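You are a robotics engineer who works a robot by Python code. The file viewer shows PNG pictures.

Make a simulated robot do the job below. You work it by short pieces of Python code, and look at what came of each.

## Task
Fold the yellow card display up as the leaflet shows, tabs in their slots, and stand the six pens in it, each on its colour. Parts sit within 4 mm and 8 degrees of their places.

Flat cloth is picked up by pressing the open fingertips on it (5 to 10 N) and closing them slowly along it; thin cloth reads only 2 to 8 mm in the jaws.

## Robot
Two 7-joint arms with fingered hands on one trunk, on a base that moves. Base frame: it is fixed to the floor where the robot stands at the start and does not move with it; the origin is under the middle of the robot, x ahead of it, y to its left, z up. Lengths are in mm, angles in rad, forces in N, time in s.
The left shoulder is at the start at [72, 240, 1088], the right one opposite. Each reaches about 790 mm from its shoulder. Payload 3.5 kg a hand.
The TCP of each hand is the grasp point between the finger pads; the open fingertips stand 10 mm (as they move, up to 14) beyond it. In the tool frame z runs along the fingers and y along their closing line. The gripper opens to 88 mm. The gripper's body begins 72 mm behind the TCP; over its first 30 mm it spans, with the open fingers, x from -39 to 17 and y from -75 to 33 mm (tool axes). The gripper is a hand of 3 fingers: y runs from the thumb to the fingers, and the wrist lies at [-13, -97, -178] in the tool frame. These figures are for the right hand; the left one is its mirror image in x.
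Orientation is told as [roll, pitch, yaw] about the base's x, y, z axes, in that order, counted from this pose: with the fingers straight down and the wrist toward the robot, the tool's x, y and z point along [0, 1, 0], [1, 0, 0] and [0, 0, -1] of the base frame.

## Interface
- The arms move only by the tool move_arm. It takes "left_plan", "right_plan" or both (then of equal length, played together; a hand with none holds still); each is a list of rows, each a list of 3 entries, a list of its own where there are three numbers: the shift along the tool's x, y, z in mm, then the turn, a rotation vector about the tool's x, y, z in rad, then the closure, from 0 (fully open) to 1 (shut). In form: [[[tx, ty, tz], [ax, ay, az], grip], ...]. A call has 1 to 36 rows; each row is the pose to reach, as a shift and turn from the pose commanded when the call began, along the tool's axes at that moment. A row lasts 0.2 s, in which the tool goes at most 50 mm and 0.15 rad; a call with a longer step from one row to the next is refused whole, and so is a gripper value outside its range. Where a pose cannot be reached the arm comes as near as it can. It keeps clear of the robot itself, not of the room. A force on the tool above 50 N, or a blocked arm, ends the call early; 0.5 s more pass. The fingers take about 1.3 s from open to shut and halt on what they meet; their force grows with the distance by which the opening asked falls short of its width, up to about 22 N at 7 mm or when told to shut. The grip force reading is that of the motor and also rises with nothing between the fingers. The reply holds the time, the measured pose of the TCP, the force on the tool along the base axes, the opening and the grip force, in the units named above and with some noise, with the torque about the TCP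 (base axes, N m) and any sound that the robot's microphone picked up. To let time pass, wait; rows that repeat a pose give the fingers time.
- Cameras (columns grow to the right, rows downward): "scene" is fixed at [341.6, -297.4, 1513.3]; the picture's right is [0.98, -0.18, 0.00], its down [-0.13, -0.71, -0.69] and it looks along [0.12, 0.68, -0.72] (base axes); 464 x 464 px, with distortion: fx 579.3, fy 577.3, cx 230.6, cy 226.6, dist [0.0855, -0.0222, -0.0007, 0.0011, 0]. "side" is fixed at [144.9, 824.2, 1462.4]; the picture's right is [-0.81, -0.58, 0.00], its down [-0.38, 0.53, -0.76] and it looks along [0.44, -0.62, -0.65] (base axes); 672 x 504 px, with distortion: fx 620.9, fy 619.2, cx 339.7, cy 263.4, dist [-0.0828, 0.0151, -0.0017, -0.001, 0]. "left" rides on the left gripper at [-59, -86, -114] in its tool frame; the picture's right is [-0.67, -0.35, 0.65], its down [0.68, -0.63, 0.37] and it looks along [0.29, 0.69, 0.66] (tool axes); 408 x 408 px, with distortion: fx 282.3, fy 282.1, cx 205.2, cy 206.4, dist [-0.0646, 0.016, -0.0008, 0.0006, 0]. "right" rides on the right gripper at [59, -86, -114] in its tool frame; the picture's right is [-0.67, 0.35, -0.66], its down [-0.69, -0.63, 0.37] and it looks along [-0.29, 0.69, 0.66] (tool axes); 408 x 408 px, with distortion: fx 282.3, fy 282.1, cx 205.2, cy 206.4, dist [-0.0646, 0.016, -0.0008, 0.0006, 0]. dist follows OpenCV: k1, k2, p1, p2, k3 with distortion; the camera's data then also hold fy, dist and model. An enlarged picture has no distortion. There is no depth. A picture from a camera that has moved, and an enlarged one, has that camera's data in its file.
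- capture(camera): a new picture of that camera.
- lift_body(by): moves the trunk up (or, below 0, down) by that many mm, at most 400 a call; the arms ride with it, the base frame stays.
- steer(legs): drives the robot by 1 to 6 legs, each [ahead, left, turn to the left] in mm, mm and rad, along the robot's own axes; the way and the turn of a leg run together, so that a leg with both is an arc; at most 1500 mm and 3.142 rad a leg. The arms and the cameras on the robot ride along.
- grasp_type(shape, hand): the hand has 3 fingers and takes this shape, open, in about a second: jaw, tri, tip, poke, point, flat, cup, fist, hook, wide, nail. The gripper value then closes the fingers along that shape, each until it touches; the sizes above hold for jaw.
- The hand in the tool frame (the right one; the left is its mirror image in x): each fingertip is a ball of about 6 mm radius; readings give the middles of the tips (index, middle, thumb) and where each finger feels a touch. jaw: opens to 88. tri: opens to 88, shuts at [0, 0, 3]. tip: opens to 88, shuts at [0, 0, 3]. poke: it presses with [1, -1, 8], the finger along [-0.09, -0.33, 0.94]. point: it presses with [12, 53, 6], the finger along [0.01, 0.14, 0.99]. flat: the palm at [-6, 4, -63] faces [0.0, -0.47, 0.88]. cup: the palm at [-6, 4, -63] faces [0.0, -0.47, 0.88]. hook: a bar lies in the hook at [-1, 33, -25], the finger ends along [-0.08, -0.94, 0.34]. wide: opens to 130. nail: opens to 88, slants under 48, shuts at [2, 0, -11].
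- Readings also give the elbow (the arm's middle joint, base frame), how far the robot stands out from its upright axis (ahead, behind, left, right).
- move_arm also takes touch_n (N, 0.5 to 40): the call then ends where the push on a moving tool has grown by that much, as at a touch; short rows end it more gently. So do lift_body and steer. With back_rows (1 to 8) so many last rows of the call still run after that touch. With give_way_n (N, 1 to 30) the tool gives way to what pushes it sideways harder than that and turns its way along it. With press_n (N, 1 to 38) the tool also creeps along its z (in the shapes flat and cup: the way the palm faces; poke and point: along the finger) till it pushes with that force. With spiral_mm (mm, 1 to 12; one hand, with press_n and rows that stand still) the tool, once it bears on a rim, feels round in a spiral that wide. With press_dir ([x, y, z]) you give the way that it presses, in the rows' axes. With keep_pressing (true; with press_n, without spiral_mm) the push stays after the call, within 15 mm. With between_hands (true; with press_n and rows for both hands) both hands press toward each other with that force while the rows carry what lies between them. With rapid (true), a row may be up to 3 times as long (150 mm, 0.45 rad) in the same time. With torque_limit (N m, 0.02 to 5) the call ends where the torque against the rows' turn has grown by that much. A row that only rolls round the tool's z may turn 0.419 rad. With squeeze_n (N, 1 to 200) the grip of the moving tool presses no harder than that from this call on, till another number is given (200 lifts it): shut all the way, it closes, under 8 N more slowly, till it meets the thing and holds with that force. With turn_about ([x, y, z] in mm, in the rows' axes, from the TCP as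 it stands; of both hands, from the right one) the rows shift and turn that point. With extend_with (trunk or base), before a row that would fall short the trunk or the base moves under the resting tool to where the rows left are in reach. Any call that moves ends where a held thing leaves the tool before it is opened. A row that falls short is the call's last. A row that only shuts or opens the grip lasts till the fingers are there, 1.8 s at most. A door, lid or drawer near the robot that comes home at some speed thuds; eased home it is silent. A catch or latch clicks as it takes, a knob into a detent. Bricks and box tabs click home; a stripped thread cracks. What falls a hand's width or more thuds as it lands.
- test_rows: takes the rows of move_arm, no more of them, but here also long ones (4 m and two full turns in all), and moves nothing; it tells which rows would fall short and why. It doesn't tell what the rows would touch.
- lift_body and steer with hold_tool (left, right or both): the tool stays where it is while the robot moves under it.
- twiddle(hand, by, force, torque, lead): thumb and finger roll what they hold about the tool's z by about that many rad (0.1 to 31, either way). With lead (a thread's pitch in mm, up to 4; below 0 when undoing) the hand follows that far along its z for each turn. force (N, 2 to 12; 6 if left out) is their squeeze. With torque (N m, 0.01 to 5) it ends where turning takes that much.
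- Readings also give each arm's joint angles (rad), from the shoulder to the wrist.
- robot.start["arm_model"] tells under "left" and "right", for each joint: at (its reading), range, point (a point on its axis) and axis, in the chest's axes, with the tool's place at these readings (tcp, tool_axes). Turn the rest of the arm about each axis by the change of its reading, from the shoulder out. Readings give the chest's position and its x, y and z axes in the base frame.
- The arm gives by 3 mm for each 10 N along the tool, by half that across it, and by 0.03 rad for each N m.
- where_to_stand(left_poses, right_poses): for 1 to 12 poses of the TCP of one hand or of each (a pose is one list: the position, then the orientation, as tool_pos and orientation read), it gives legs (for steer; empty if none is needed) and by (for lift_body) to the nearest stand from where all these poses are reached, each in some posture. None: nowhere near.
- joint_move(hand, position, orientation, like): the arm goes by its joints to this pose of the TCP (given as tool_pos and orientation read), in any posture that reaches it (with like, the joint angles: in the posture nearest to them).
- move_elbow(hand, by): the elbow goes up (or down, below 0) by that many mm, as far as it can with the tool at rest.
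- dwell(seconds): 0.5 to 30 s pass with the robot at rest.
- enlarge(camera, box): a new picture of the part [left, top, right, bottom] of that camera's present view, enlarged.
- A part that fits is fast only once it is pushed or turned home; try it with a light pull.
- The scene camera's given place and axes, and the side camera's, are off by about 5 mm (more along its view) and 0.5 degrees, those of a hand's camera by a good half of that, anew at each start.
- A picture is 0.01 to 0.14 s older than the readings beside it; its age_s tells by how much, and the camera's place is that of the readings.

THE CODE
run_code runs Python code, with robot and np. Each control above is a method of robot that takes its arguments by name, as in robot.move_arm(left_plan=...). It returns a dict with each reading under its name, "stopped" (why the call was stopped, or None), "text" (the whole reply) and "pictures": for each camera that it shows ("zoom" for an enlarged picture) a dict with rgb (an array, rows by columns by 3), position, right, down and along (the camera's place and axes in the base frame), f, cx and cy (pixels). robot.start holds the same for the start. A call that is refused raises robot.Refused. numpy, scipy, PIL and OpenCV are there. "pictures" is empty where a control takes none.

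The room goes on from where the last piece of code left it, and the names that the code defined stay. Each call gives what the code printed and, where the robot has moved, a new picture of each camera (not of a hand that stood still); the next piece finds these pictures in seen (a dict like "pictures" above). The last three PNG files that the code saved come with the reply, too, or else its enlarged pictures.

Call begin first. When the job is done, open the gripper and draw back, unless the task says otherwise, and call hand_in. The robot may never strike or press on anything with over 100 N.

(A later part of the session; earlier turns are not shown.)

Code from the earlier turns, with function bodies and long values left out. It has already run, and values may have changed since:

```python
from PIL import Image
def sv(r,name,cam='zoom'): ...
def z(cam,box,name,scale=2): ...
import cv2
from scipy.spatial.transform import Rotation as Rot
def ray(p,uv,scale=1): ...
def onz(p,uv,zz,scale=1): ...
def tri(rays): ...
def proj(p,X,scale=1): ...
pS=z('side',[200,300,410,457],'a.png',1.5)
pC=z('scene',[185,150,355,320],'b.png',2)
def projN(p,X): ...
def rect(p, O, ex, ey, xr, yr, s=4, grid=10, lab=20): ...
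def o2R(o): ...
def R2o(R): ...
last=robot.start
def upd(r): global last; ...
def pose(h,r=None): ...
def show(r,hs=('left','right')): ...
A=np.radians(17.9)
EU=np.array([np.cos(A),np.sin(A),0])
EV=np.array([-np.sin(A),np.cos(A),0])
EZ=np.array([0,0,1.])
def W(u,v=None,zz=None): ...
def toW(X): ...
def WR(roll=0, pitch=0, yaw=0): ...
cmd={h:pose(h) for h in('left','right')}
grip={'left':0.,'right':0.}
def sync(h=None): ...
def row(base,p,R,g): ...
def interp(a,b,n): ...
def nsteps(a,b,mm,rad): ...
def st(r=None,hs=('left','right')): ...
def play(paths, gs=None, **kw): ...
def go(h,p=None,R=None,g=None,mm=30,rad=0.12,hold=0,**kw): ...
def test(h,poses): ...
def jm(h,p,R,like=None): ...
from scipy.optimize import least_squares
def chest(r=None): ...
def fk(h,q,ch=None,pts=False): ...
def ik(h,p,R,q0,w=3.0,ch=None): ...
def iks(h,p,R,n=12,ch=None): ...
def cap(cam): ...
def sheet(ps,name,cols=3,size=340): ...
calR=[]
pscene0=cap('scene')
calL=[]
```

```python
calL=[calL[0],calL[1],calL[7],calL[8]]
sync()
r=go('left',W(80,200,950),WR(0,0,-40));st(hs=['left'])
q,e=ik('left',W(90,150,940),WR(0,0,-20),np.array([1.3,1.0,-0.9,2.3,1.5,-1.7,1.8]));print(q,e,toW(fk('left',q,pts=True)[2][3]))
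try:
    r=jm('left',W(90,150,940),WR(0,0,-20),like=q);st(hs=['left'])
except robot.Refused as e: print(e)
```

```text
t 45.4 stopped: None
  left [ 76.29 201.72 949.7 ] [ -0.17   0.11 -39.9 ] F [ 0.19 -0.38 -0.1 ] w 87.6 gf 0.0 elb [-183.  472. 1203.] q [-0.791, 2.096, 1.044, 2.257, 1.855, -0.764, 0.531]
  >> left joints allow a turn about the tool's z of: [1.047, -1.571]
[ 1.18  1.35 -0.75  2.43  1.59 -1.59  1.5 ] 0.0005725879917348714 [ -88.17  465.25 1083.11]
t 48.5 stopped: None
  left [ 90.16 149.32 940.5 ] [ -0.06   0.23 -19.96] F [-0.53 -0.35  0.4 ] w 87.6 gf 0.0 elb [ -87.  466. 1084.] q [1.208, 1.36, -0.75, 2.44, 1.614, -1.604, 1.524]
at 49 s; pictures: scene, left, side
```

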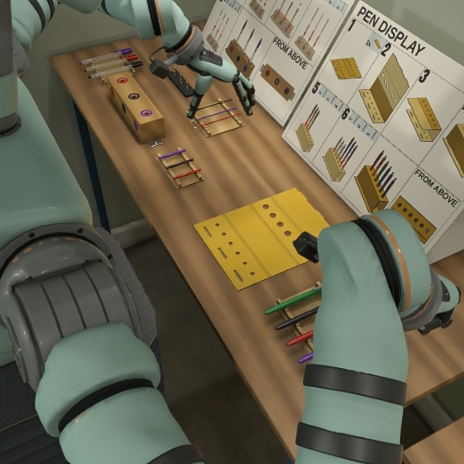

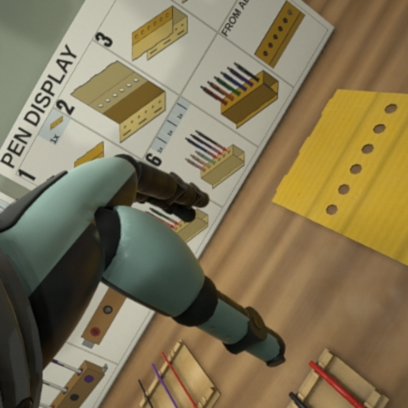

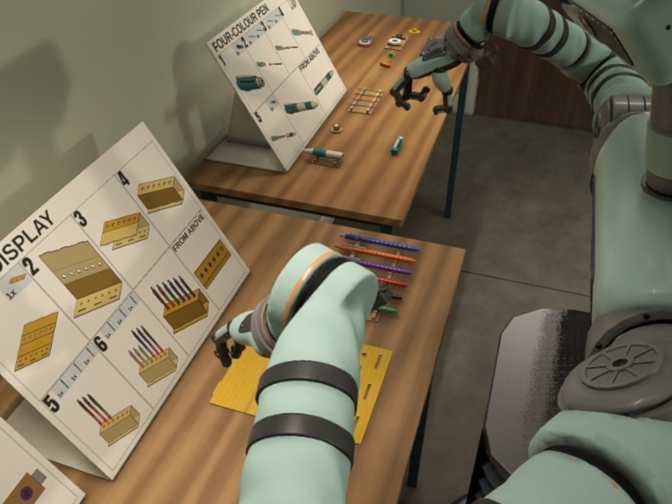

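```python
def bad(r): return bool(r['stopped']) or 'out of reach' in r['text']
for P,o in [((20,60,900),(0,10,-20)),((20,40,850),(0,0,0)),((60,10,850),(0,15,15)),((90,40,830),(0,0,-20)),((30,60,830),(15,0,-40)),((110,90,830),(0,0,-80)),((40,80,950),(15,20,-30))]:
    r=go('left',W(P),WR(*o),hold=3);st(hs=['left'])
    p=cap('left');p['tool']=pose('left');calL.append(p)
    if bad(r):break
HOL=[(39,v,3.5) for v in(65,39,13,-13,-39,-65)]+[(141,v,6) for v in(65,39,13,-13,-39,-65)]
from scipy import ndimage as ndi
def detect(p,zz=760,off=(0,0)):
    s=4;im=np.array(rect(p,W(off[0],off[1],zz),EU,EV,(-20,240),(-100,100),s=s,grid=0)).astype(float)
    yel=(im[...,0]+im[...,1])/2-im[...,2]; yel=yel/(im.sum(-1)/3+10)
    out={}
    for i,(u,v,rr) in enumerate(HOL):
        cx,cy=(u+20)*s,(100-v)*s;w=int(14*s)
        sub=yel[cy-w:cy+w,cx-w:cx+w];hi=np.percentile(sub,70);lo=np.percentile(sub,1)
        if hi<0.6 or hi-lo<0.25: continue
        lab,n=ndi.label(sub<(hi+lo)/2)
        best=None
        for k in range(1,n+1):
            m=lab==k;ar=m.sum()/s/s
            if m[0].any() or m[-1].any() or m[:,0].any() or m[:,-1].any(): continue
            if 0.7<ar/(np.pi*rr*rr)<1.3: best=ndi.center_of_mass(m)
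        if best: 
            uu=(cx-w+best[1])/s-20;vv=100-(cy-w+best[0])/s
            out[i]=(projN(p,W(uu+off[0],vv+off[1],zz)),(uu-u,vv-v))
    return out
for p in calR+calL:
    p['det']=detect(p);d=np.array([v[1] for v in p['det'].values()]);print(len(d),d.mean(0) if len(d) else '',d.std(0) if len(d) else '')
```

```text
t 50.2 stopped: None
  left [ 19.27  60.3  900.  ] [  0.06   9.8  -20.19] F [-0.09 -0.33 -0.12] w 87.6 gf 0.1 elb [   3.  382. 1074.] q [1.482, 0.991, -1.093, 2.503, 1.733, -1.932, 2.072]
  >> left joints allow a turn about the tool's z of: [2.269, -1.745]
t 51.7 stopped: None
  left [ 20.34  40.19 849.8 ] [-0.23 -0.17 -0.08] F [ 0.29  0.18 -0.83] w 87.6 gf 0.1 elb [  19.  325. 1006.] q [1.36, 0.728, -1.274, 2.501, 1.628, -2.482, 2.841]
  >> left joints allow a turn about the tool's z of: [0.0, 0.0]
t 53.2 stopped: None
  left [ 58.85  10.42 849.7 ] [ 0.29 14.95 14.87] F [-0.02 -0.3  -0.49] w 87.6 gf 0.0 elb [  34.  297. 1033.] q [1.471, 0.667, -1.208, 2.154, 1.861, -2.272, 2.787]
  >> left joints allow a turn about the tool's z of: [2.967, -0.175]
t 55.1 stopped: None
  left [ 91.62  40.61 829.  ] [  0.34  -0.34 -19.73] F [-0.53 -0.2  -0.28] w 87.6 gf 0.1 elb [-27. 366. 958.] q [1.087, 0.805, -0.995, 2.295, 1.185, -1.881, 1.768]
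  >> left joints allow a turn about the tool's z of: [5.411, -0.698]
t 56.9 stopped: None
  left [ 31.53  60.85 830.3 ] [ 15.01   0.   -40.25] F [0.57 0.55 0.56] w 87.6 gf 0.1 elb [-88. 350. 868.] q [0.749, 0.635, -0.799, 2.517, 1.15, -2.236, 1.337]
  >> left joints allow a turn about the tool's z of: [5.411, -1.222]
t 59.0 stopped: None
  left [111.46  90.   831.2 ] [  0.17  -0.34 -79.84] F [ 0.3   0.15 -0.05] w 87.6 gf 0.1 elb [-75. 393. 914.] q [0.815, 0.815, -0.499, 1.991, 1.824, -1.611, 0.056]
  >> left joints allow a turn about the tool's z of: [4.189, -1.571]
t 61.3 stopped: None
  left [ 40.63  81.56 948.4 ] [ 15.13  19.71 -30.1 ] F [-0.03  0.29  0.3 ] w 87.6 gf 0.1 elb [  17.  354. 1119.] q [1.674, 0.946, -1.086, 2.321, 2.122, -2.152, 1.801]
  >> left joints allow a turn about the tool's z of: [1.571, -1.745]
0  
1 [-1.75  4.24] [0. 0.]
0  
0  
8 [3.27 5.01] [1.87 1.16]
8 [0.79 5.07] [2.32 1.49]
3 [-0.97  4.8 ] [0.06 0.76]
3 [-1.92  6.39] [0.02 0.89]
0  
2 [-1.9   3.75] [0.22 0.4 ]
0  
0  
0  
0  
0  
4 [-1.48 -0.93] [0.31 0.19]
1 [-0.95 -0.16] [0. 0.]
0  
1 [-0.77  3.83] [0. 0.]
2 [-1.93  1.27] [0.12 0.21]
at 61 s; pictures: scene, left, side
```

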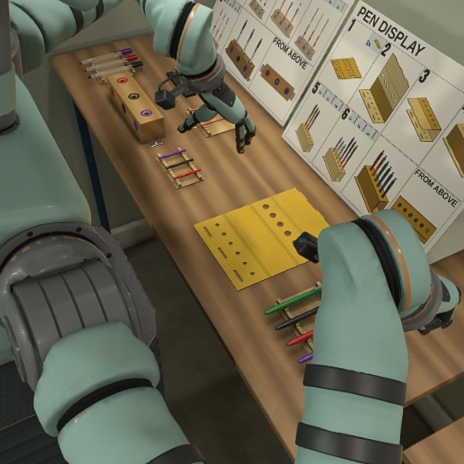

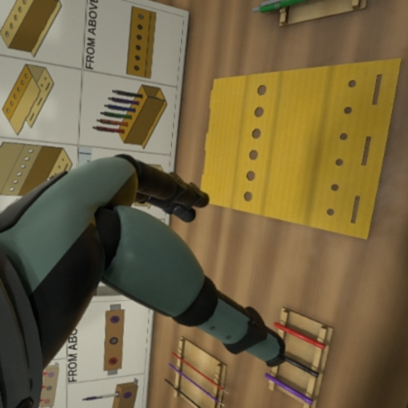

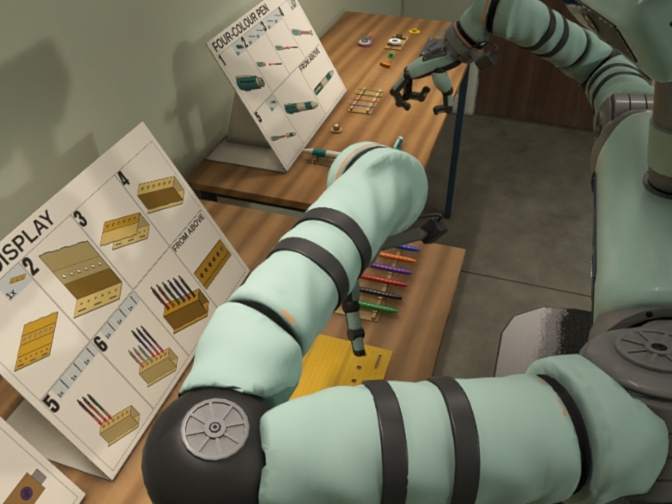

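```python
ims=[rect(p,W(0,0,760),EU,EV,(-20,240),(-100,100),s=2,grid=20) for p in (calR[1],calR[4],calL[1],calL[5])]
sheet(ims,'a.png',cols=2,size=520)
im=np.array(ims[0]).astype(float);print(im[200,200],im[int((100-18)*2),int(160*2)])
im=np.array(ims[2]).astype(float);print(im[200,200],im[int((100-16)*2),int(160*2)])
```

```text
[  0.   0. 255.] [144. 107.  55.]
[  0.   0. 255.] [84. 62. 22.]
at 61 s; pictures: a.png
```

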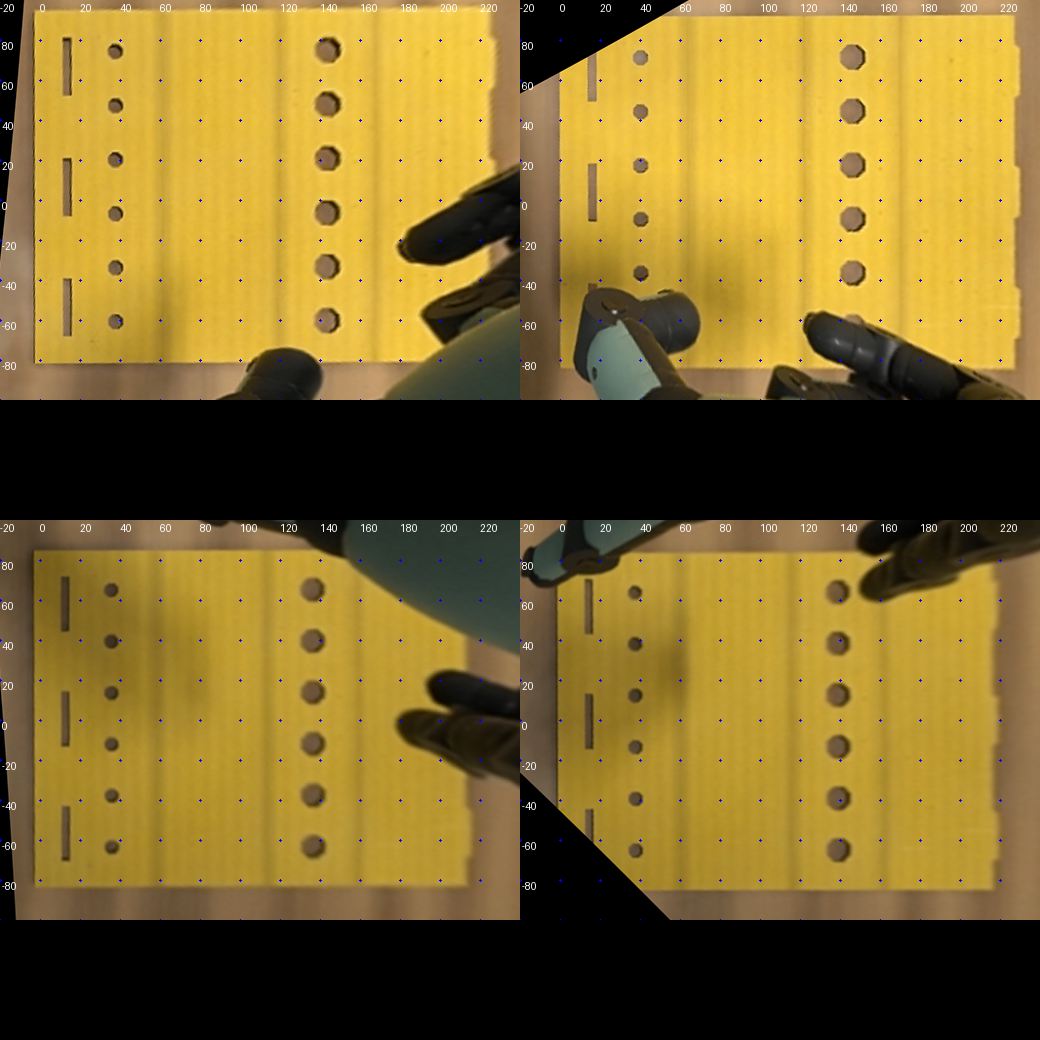

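```python
def detect(p,zz=760):
    s=4;im=np.array(rect(p,W(0,0,zz),EU,EV,(-20,240),(-100,100),s=s,grid=0))
    y=np.clip(im[...,1].astype(float)-0.6*im[...,2],0,255).astype(np.uint8);bg=cv2.medianBlur(y,91).astype(float)
    q=y/(bg+1e-3);lab,n=ndi.label(q<0.72);bl=[]
    for k,sl in enumerate(ndi.find_objects(lab)):
        m=lab[sl]==k+1;ar=m.sum()/s/s;hh,ww=np.array(m.shape)/s
        if ar<20 or ar>160 or not 0.8<hh/ww<1.25 or ar/(hh*ww)<0.68: continue
        c=ndi.center_of_mass(m);bl.append(((sl[1].start+c[1])/s-20,100-(sl[0].start+c[0])/s,np.sqrt(ar/np.pi)))
    out={}
    for i,(u,v,rr) in enumerate(HOL):
        for b in bl:
            if abs(b[0]-u)<12 and abs(b[1]-v-3)<11 and abs(b[2]-rr)<1: out[i]=(projN(p,W(b[0],b[1],zz)),(b[0]-u,b[1]-v))
    return out
for p in calR+calL+[pscene0,pS,pC]:
    p['det']=detect(p);d=np.array([v[1] for v in p['det'].values()]);print(len(d),d.mean(0) if len(d) else '',d.std(0) if len(d) else '')
def corr(p,x):
    Rc=np.stack([p['right'],p['down'],p['along']],1).astype(float)
    U,_,Vt=np.linalg.svd(Rc);Rc=U@Vt
    q=dict(p);q['position']=np.array(p['position'])+Rc@x[:3];R2=Rc@Rot.from_rotvec(x[3:6]).as_matrix()
    q['right'],q['down'],q['along']=R2.T;return q
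def cardpts(c):
    Rz=Rot.from_euler('z',c[3]).as_matrix()
    return np.array([W(Rz@np.array([39 if i<6 else 39+c[4],v*c[5],0])+[c[0],c[1],c[2]]) for i,(u,v,_) in enumerate(HOL)])
def res(x):
    P=cardpts(x[:6]);out=[]
    for ps,k in((calR,6),(calL,12)):
        for p in ps:
            q=corr(p,x[k:k+6])
            for i,(uv,_) in p['det'].items(): out+=list(projN(q,P[i])-uv)
        out+=list(x[k:k+3]/3*0.7)+list(x[k+3:k+6]/0.006*0.7)
    return np.array(out)
s=least_squares(res,np.r_[0,0,760,0,102,1,np.zeros(12)],loss='soft_l1');x=s.x
np.set_printoptions(precision=4);print(x[:6],x[6:12],x[12:],np.std(s.fun));np.set_printoptions(precision=2)
P=cardpts(x[:6])
for ps,k in((calR,6),(calL,12)):
    for p in ps:
        q=corr(p,x[k:k+6]);d=np.array([toW(onz(q,uv,x[2]))-toW(P[i]) for i,(uv,_) in p['det'].items()]);print(len(d),d.mean(0),d.std(0))
```

```text
12 [-3.06  6.07] [1.62 1.61]
12 [0.63 7.22] [2.06 1.82]
11 [2.19 7.55] [1.84 1.46]
12 [4.97 5.11] [2.34 1.76]
10 [3.2  4.54] [2.07 1.37]
9 [1.48 5.59] [2.54 1.97]
12 [1.54 5.79] [2.22 1.88]
12 [1.   7.49] [2.62 2.17]
12 [-1.07  7.37] [1.23 1.08]
12 [-1.85  1.94] [0.43 0.28]
12 [-4.06  1.  ] [0.62 0.5 ]
12 [-1.53  0.14] [0.2  0.12]
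12 [-1.54  0.08] [0.14 0.06]
12 [-1.93  0.59] [0.33 0.3 ]
12 [-1.75 -0.4 ] [0.3  0.38]
9 [-0.9  -0.93] [0.18 0.23]
10 [-1.34 -0.12] [0.53 0.62]
11 [-2.29  2.37] [0.55 0.58]
12 [-1.4  1.7] [0.38 0.22]
12 [-1.23  1.54] [0.14 0.16]
10 [3.17 2.49] [0.22 0.24]
12 [-8.5   1.89] [0.41 0.4 ]
10 [3.03 1.42] [0.18 0.18]
[ -0.6615   0.9494 762.1416  -0.0021 102.8258   1.0064] [ 0.1783  3.6836  4.8879 -0.0046  0.0023  0.0016] [-3.3748 -1.31   -3.9313 -0.0009 -0.0005  0.0062] 0.5968443943048697
12 [-0.02 -1.18  0.  ] [0.19 0.18 0.  ]
12 [0.3  0.24 0.  ] [0.12 0.19 0.  ]
11 [0.21 0.58 0.  ] [0.08 0.11 0.  ]
12 [ 0.37 -0.39  0.  ] [0.11 0.12 0.  ]
10 [-0.41  0.32  0.  ] [0.02 0.05 0.  ]
9 [0.22 0.05 0.  ] [0.22 0.17 0.  ]
12 [ 0.15 -0.64  0.  ] [0.08 0.2  0.  ]
12 [-0.18  1.    0.  ] [0.34 0.25 0.  ]
12 [0.01 0.1  0.  ] [0.08 0.15 0.  ]
12 [-0.02  0.44  0.  ] [0.17 0.14 0.  ]
12 [-2.18  0.47  0.  ] [0.3  0.28 0.  ]
12 [ 0.32 -1.08  0.  ] [0.23 0.2  0.  ]
12 [ 0.26 -1.14  0.  ] [0.22 0.23 0.  ]
12 [0.02 0.38 0.  ] [0.14 0.1  0.  ]
12 [-0.41 -0.06  0.  ] [0.06 0.08 0.  ]
9 [ 0.34 -0.13  0.  ] [0.11 0.12 0.  ]
10 [-0.06  0.18  0.  ] [0.16 0.22 0.  ]
11 [-0.14  0.87  0.  ] [0.18 0.14 0.  ]
12 [ 0.13 -0.44  0.  ] [0.19 0.32 0.  ]
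12 [ 0.27 -0.06  0.  ] [0.08 0.06 0.  ]
at 61 s; pictures: none, as the robot has not moved
```

```python
XC={'right':x[6:12].copy(),'left':x[12:18].copy()}
Pcard=cardpts(x[:6])
OW=W(x[0],x[1],0);A+=x[3];EU=np.array([np.cos(A),np.sin(A),0]);EV=np.array([-np.sin(A),np.cos(A),0]);RW=np.stack([EU,EV,EZ],1)
for nm,ps in(('scene',[pscene0,pC]),('side',[pS])):
    def rf(y):
        out=list(y[:3]/5*0.3)+list(y[3:]/0.009*0.3)
        for p in ps:
            q=corr(p,y)
            for i,(uv,_) in p['det'].items(): out+=list((projN(q,Pcard[i])-uv)*600/p['f'])
        return np.array(out)
    s=least_squares(rf,np.zeros(6));XC[nm]=s.x;print(nm,s.x[:3],s.x[3:]*57.3,np.std(s.fun))
def cap(cam): return corr(robot.capture(camera=cam)['pictures'][cam],XC[cam])
def zoom(cam,box,name=None,scale=2):
    p=corr(robot.enlarge(camera=cam,box=[int(b) for b in box])['pictures']['zoom'],XC[cam])
    if name:
        im=Image.fromarray(p['rgb']);im.resize((int(im.width*scale),int(im.height*scale)),Image.LANCZOS).save(name)
    return p
SZ={'scene':(464,464),'side':(672,504),'left':(408,408),'right':(408,408)}
def look(cam,X,half,name=None,scale=2):
    # enlarged picture round the base-frame point X, half = half width in mm
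    p=cap(cam);uv=projN(p,X);hw=half*p['f']/((np.array(X)-p['position'])@p['along']);w,h=SZ[cam]
    hw=min(hw,w/2-1);hh=hw*h/w
    c=[np.clip(uv[0],hw,w-hw),np.clip(uv[1],hh,h-hh)]
    return zoom(cam,[c[0]-hw,c[1]-hh,c[0]+hw,c[1]+hh],name,scale if cam!='side' else scale*0.75)
def Rzy(zd,yd):
    zd=np.array(zd,float);zd/=np.linalg.norm(zd);yd=np.array(yd,float);yd-=zd*(yd@zd);yd/=np.linalg.norm(yd)
    return RW@np.stack([np.cross(yd,zd),yd,zd],1)
sync()
r=upd(robot.grasp_type(shape='point',hand='left'));print(r['left_fingertips'])
RL=WR(-45,0,0);print(RW.T@RL)
tipL=np.array(r['left_fingertips'][0])
for o in((-45,0,0),(-45,0,-20),(-45,15,0),(-50,0,-30)):
    R=WR(*o);q,e=ik('left',W(45,62,768)-R@tipL,R,np.array(last['left_joint angles']));P=fk('left',q,pts=True)[2];print(o,q,e,toW(P[3]),toW(P[5]))
```

```text
scene [ -3.81   2.6  -11.26] [ 0.13  0.06 -0.1 ] 0.19363386769393162
side [-1.21 -2.26  2.13] [ 0.09 -0.38  0.16] 0.06328020755727536
[[-10.7, 53.6, 1.1], [7.9, -7.5, -42.9], [-15.0, 27.9, -23.0]]
[[ 0.    1.   -0.  ]
 [ 0.71 -0.   -0.71]
 [-0.71  0.   -0.71]]
(-45, 0, 0) [ 0.25  1.07 -0.84  2.44  0.27 -0.81  1.96] 0.011368034458776006 [-227.2   463.08  912.2 ] [-105.55  205.09  877.99]
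(-45, 0, -20) [ 0.36  1.19 -0.78  2.28  1.05 -0.48  1.05] 0.01100402861743311 [-201.58  479.51  949.97] [-47.53 247.96 877.98]
(-45, 15, 0) [ 0.43  1.13 -0.84  2.45  0.76 -0.95  1.99] 0.003401611706417153 [-184.21  468.41  937.39] [-71.95 205.08 913.2 ]
(-50, 0, -30) [ 0.47  1.22 -0.85  2.13  1.88 -0.46  0.26] 0.024594170611244987 [-179.4   479.18  962.27] [ -9.32 269.03 865.08]
at 63 s; pictures: scene, left, side
```

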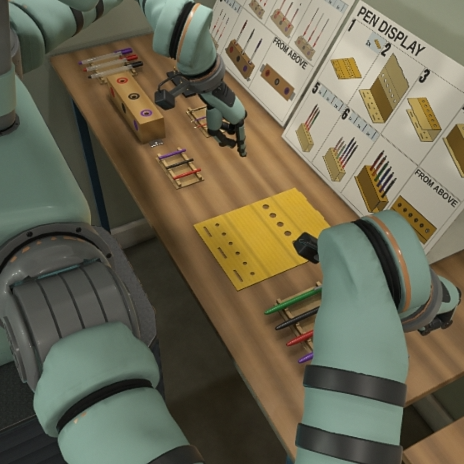

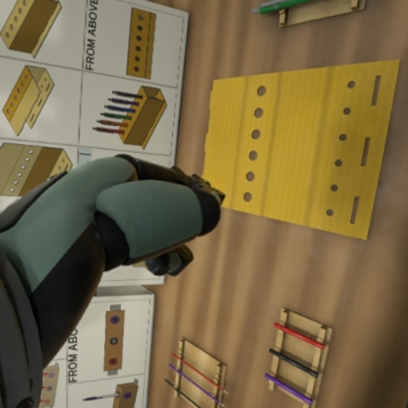

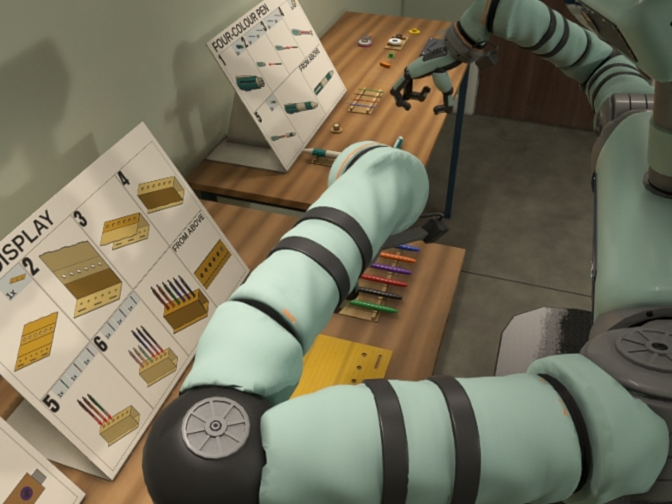

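```python
r=upd(robot.grasp_type(shape='poke',hand='left'));print(r['left_fingertips'])
RL=WR(-45,0,-10);tipL=np.array(r['left_fingertips'][0])
r=go('left',W(45,70,850)-RL@tipL,RL);st(hs=['left'])
look('scene',W(40,100,870),130,'a.png')
```

```text
[[-0.4, 13.7, 6.1], [8.1, -2.8, -34.8], [-27.6, 35.3, -25.8]]
t 67.2 stopped: None
  left [ 32.41  76.45 854.8 ] [-45.21  -0.06  -9.87] F [0.66 0.42 0.2 ] w 0.0 gf 0.2 elb [-199.  459.  912.] q [0.347, 1.026, -0.41, 2.478, 1.127, -1.023, 1.492]
  >> left joints allow a turn about the tool's z of: [0.349, -0.175]
at 67 s; pictures: scene, left, side, a.png
```

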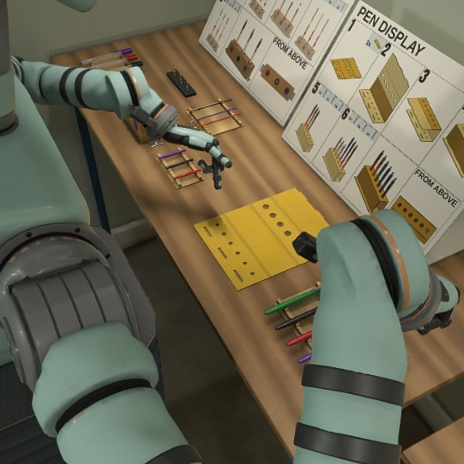

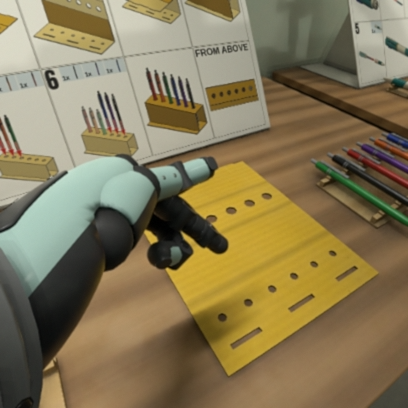

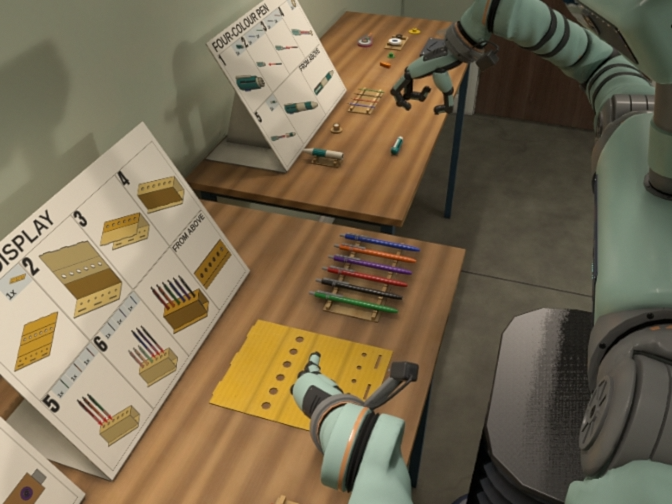

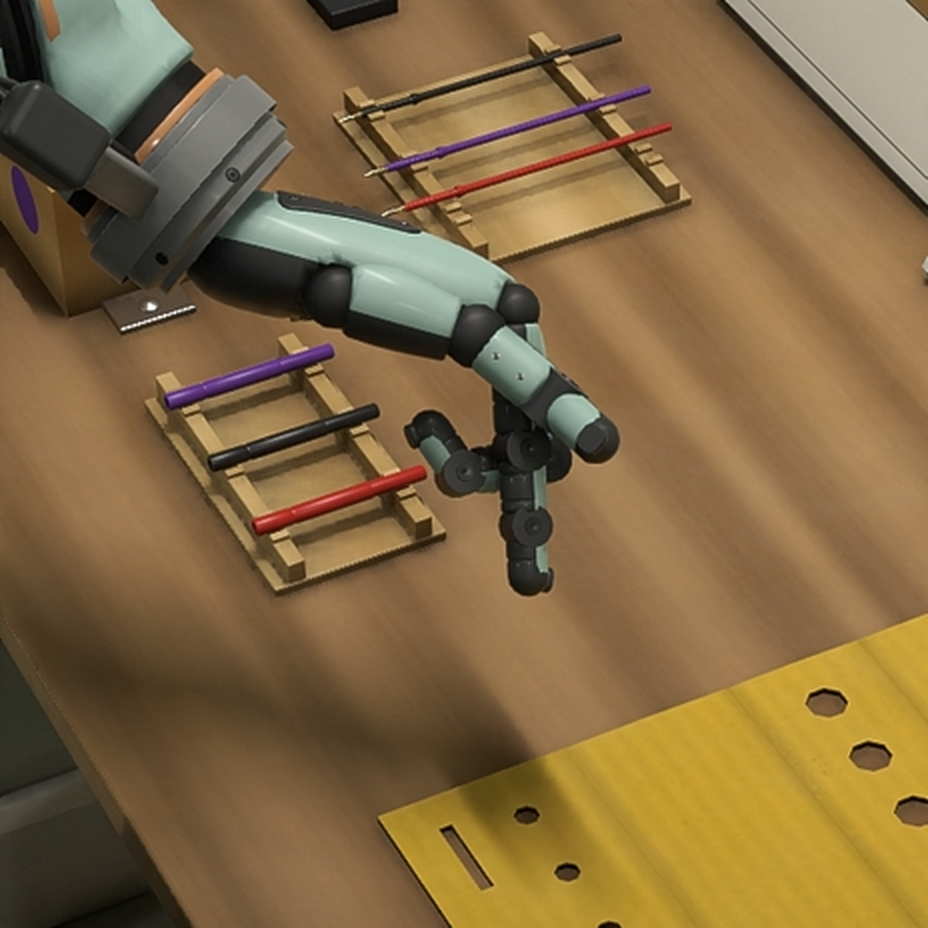

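```python
r=upd(robot.grasp_type(shape='point',hand='left'));print(r['left_fingertips'])
RL=WR(-42,0,-12);tipL=np.array(r['left_fingertips'][0])
def tipW(h,i=0,r=None):
    r=r or last;p,R=pose(h,r);return toW(p+R@np.array(r[h+'_fingertips'][i]))
r=go('left',W(46,53,790)-RL@tipL,RL,mm=15,hold=2);st(hs=['left']);print(tipW('left'))
r=go('left',W(46,53,760)-RL@tipL,RL,mm=2,touch_n=2.5);st(hs=['left']);print(tipW('left'))
look('scene',W(40,100,800),130,'a.png')
```

```text
[[-10.9, 53.5, -0.2], [7.8, -6.9, -43.2], [-16.4, 28.4, -23.1]]
t 70.6 stopped: None
  left [ -6.47  69.81 783.1 ] [-42.23   0.17 -11.99] F [-0.14  0.09 -0.63] w 80.6 gf 0.0 elb [-243.  445.  884.] q [0.169, 0.939, -0.529, 2.443, 0.904, -0.935, 1.33]
  >> left joints allow a turn about the tool's z of: [0.524, -1.047]
[ 42.74  51.62 790.08]
t 74.0 stopped: stopped in row 15 (left hand): the force on the tool changed by as much as was asked; the commanded pose now lies on the row's line, as far along as the tool got
  left [ -6.27  71.11 760.4 ] [-42.23   0.06 -11.99] F [0.19 0.26 1.3 ] w 0.0 gf 0.1 elb [-255.  442.  879.] q [0.143, 0.916, -0.559, 2.379, 0.866, -0.859, 1.255]
  >> left_touch: [[-7.2, 54.4, 4.0], -, -]
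  >> left joints allow a turn about the tool's z of: [0.524, -1.047]
  >> stopped in row 15 (left hand): the force on the tool changed by as much as was asked; the commanded pose now lies on the row's line, as far along as the tool got
[ 43.86  51.02 768.32]
at 74 s; pictures: scene, left, side, a.png
```

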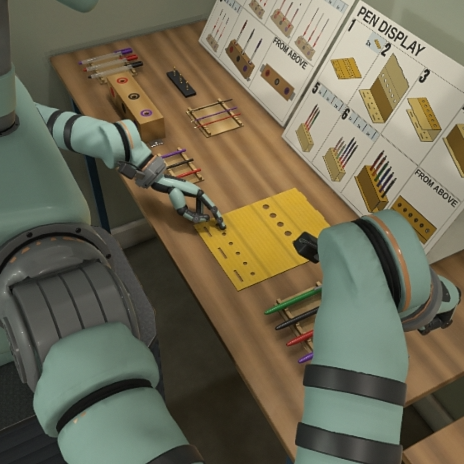

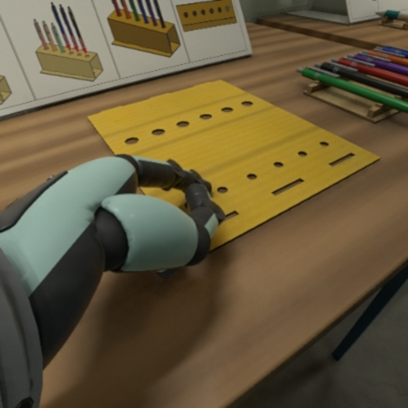

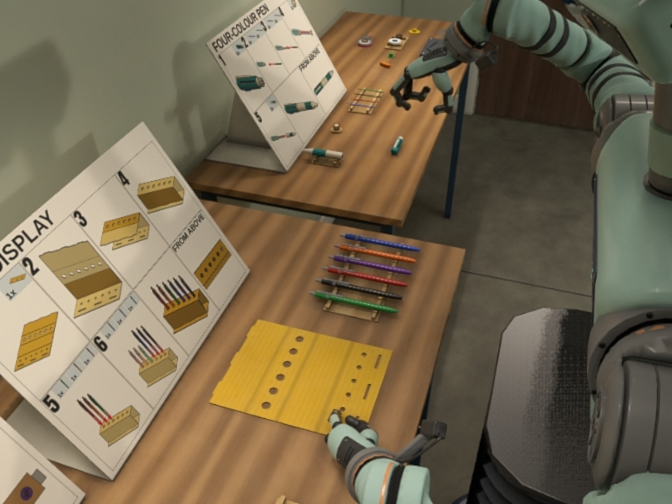

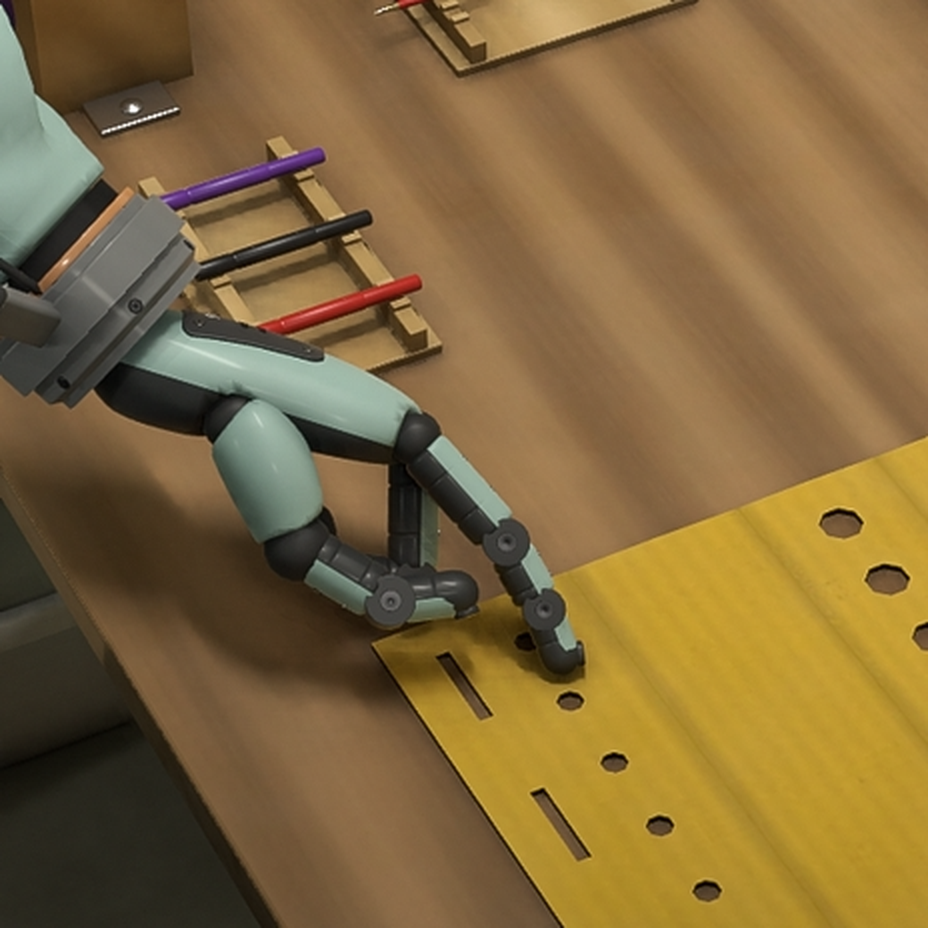

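```python
def press(h,n,d,rows=6,**kw):
    R=cmd[h][1];dd=R.T@(RW@np.array(d,float));dd/=np.linalg.norm(dd)
    r=upd(robot.move_arm(**{h+'_plan':[[[0,0,0],[0,0,0],grip[h]]]*rows},press_n=n,press_dir=[float(a) for a in dd],**kw));sync(h);return r
q,e=ik('right',W(120,-140,930),WR(),np.array([1.2,1.0,-0.9,2.2,1.5,-1.8,1.9]));print(q,e)
r=jm('right',W(120,-140,930),WR(),like=q);st()
RN=WR(0,10,0)
print(RW.T@RN)
tipR=np.array(last['right_fingertips'][0]);print(last['right_fingertips'])
r=go('right',W(228,-28,800)-RN@tipR,RN,mm=25,hold=2);st();print(tipW('right'),tipW('right',2))
r=press('left',10,(0,0,-1),rows=10,keep_pressing=True);st();print(tipW('left'))
look('left',W(215,-28,775),45,'a.png');look('side',W(215,-28,775),60,'b.png');look('right',W(215,-28,775),45,'c.png')
```

```text
[ 1.44  1.01 -1.01  2.29  1.64 -2.06  2.19] 0.0006311454831086703
t 76.4 stopped: None
  left [ -6.68  71.14 760.4 ] [-42.23  -0.06 -12.05] F [-0.09 -0.29  2.3 ] w 0.0 gf 0.2 elb [-255.  440.  878.] q [0.14, 0.915, -0.559, 2.384, 0.86, -0.862, 1.257]
  right [ 119.76 -138.79  929.7 ] [-0.11  0.17 -0.07] F [ 0.99 -0.84  0.4 ] w 36.2 gf 0.0 elb [  -2. -438. 1070.] q [1.424, 1.012, -0.974, 2.309, 1.662, -2.1, 2.213]
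  >> left_touch: [[-8.2, 56.1, 3.0], -, -]
[[-0.    0.98 -0.17]
 [ 1.    0.    0.  ]
 [ 0.   -0.17 -0.98]]
[[0.4, 22.7, -11.5], [-7.3, -3.2, -40.0], [-0.1, -24.6, -12.1]]
t 78.8 stopped: None
  left [ -6.49  71.39 760.  ] [-42.23  -0.06 -12.05] F [-0.15 -0.09  1.64] w 80.4 gf 0.1 elb [-255.  440.  878.] q [0.14, 0.915, -0.559, 2.384, 0.86, -0.862, 1.257]
  right [204.74 -29.   792.8 ] [ 0.11  9.57 -0.02] F [ 0.06  0.13 -0.18] w 36.2 gf 0.1 elb [  29. -311.  977.] q [1.339, 0.499, -1.098, 1.585, 1.307, -1.812, 1.855]
  >> left_touch: [[-8.4, 56.2, 3.8], -, -]
  >> right joints allow a turn about the tool's z of: [1.396, -2.094]
[229.04 -28.63 800.37] [182.5  -29.11 808.82]
t 81.2 stopped: None
  left [ -5.79  71.27 758.5 ] [-42.51  -0.92 -11.99] F [-1.8   0.87  7.93] w 0.0 gf 0.0 elb [-255.  442.  875.] q [0.131, 0.913, -0.559, 2.372, 0.846, -0.827, 1.229]
  right [204.4 -29.1 793. ] [ 0.23  9.57 -0.02] F [-0.07 -0.01  0.01] w 36.2 gf 0.1 elb [  30. -310.  980.] q [1.339, 0.497, -1.098, 1.581, 1.306, -1.808, 1.852]
  >> left_still pressing with: 10
  >> left_touch: [[-9.2, 57.6, 4.3], -, -]
  >> left joints allow a turn about the tool's z of: [0.524, -1.222]
[ 44.07  51.14 767.37]
at 81 s; pictures: scene, right, side, a.png, b.png, c.png
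```

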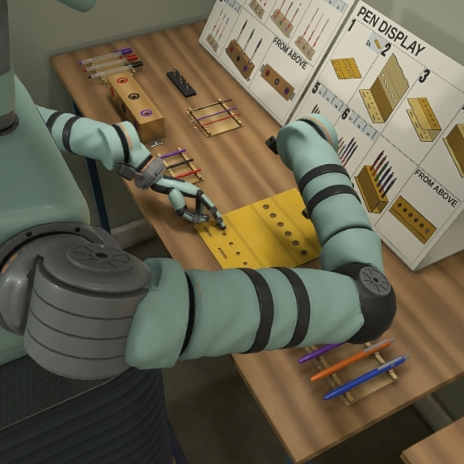

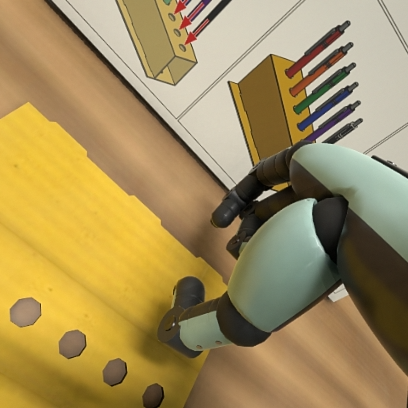

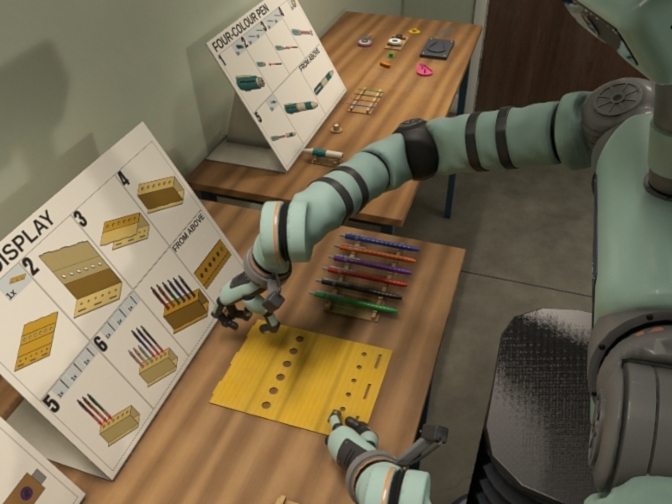

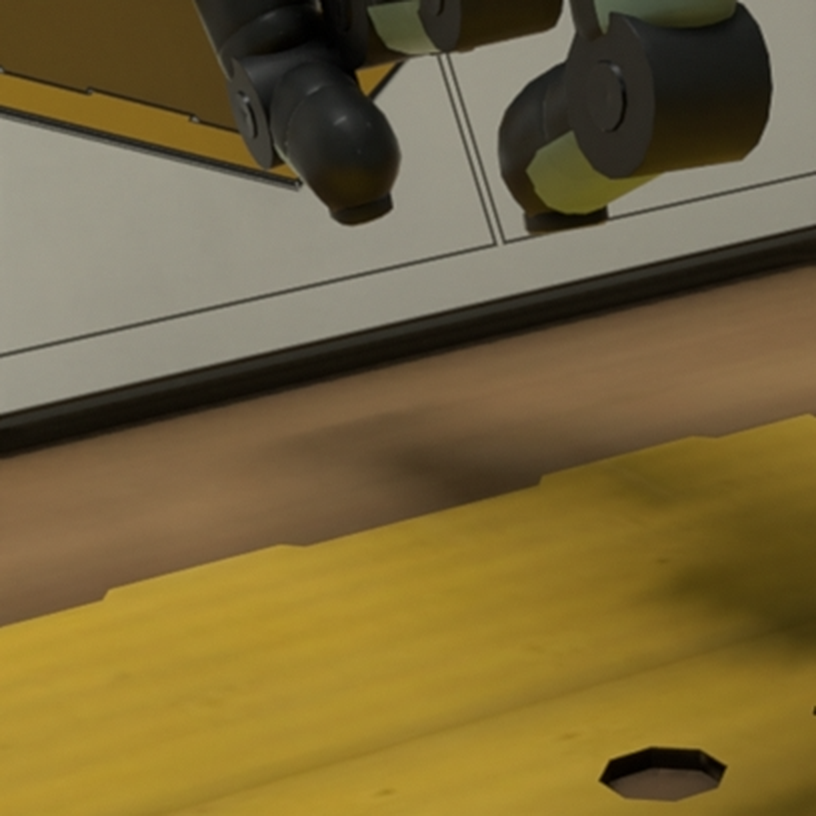

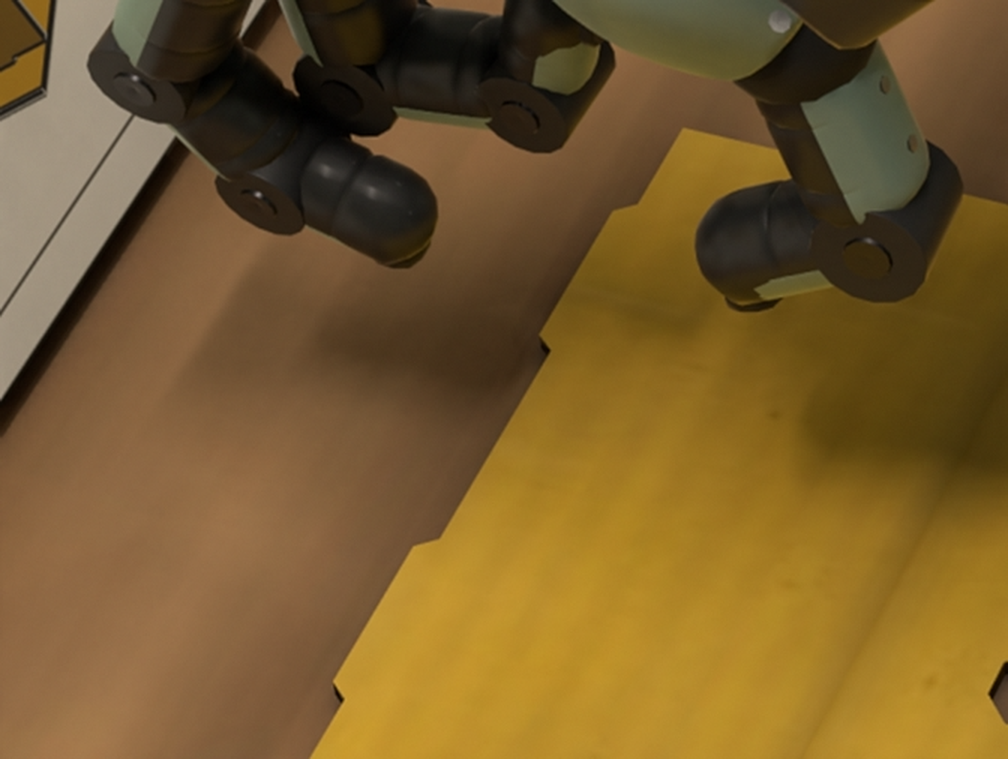

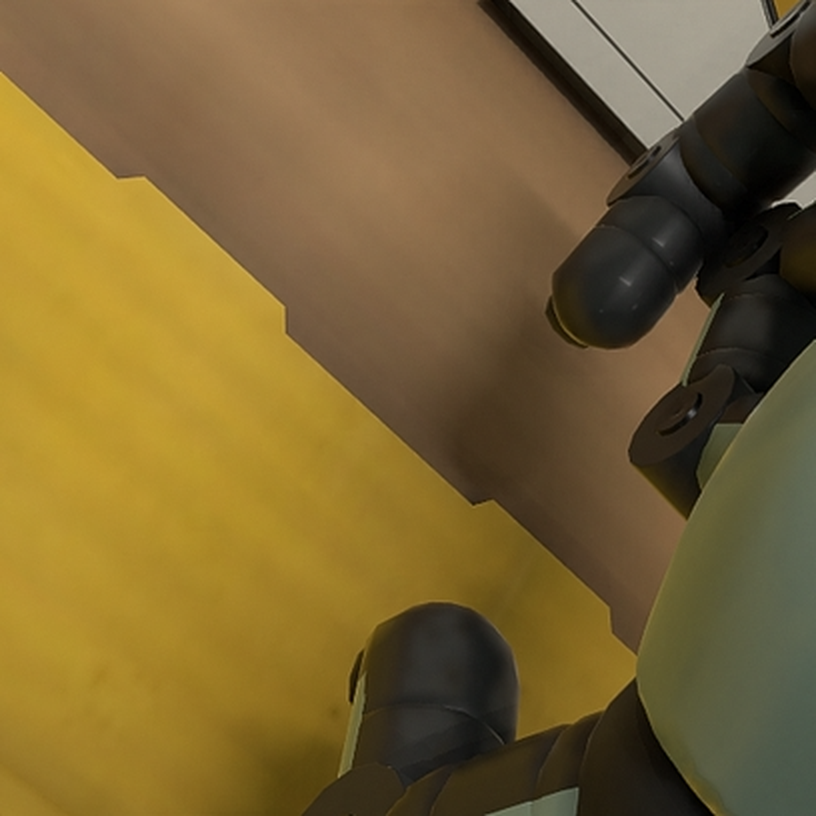

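```python
r=go('right',W(231,27,778)-RN@tipR,RN,mm=15,hold=2);st(hs=['right']);print(tipW('right'),tipW('right',2))
r=go('right',W(231,27,762)-RN@tipR,RN,mm=1,touch_n=2);st();print(tipW('right'),tipW('right',2))
look('left',W(222,27,768),30,'a.png');look('side',W(222,27,768),45,'b.png');look('right',W(222,27,768),30,'c.png')
```

```text
t 82.7 stopped: None
  right [208.29  25.63 772.3 ] [-0.    9.8  -0.13] F [ 0.11 -0.76 -0.08] w 36.2 gf 0.1 elb [  29. -254.  970.] q [1.372, 0.316, -1.129, 1.375, 1.234, -1.754, 1.833]
  >> left_still pressing with: 10
  >> left_touch: [[-7.6, 57.1, 4.4], -, -]
  >> right joints allow a turn about the tool's z of: [1.047, -1.92]
[232.62  25.97 779.77] [186.11  25.58 788.41]
t 86.4 stopped: stopped in row 16 (right hand): the force on the tool changed by as much as was asked; the commanded pose now lies on the row's line, as far along as the tool got
  left [ -6.31  71.65 759.9 ] [-42.51  -0.92 -12.1 ] F [-1.75 -1.54 10.7 ] w 80.8 gf 0.2 elb [-255.  442.  875.] q [0.133, 0.911, -0.56, 2.374, 0.846, -0.831, 1.232]
  right [208.22  26.39 759.1 ] [-0.    9.63  0.04] F [-0.38  0.12  2.4 ] w 36.1 gf 0.1 elb [  26. -250.  964.] q [1.353, 0.305, -1.141, 1.354, 1.199, -1.719, 1.817]
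  >> left_still pressing with: 10
  >> left_touch: [[-9.5, 56.7, 3.6], -, -]
  >> right_touch: [[4.3, 21.5, -3.8], -, -]
  >> right joints allow a turn about the tool's z of: [1.047, -1.92]
  >> stopped in row 16 (right hand): the force on the tool changed by as much as was asked; the commanded pose now lies on the row's line, as far along as the tool got
[232.52  26.8  766.64] [185.99  26.27 775.14]
at 86 s; pictures: scene, right, left, side, a.png, b.png, c.png
```

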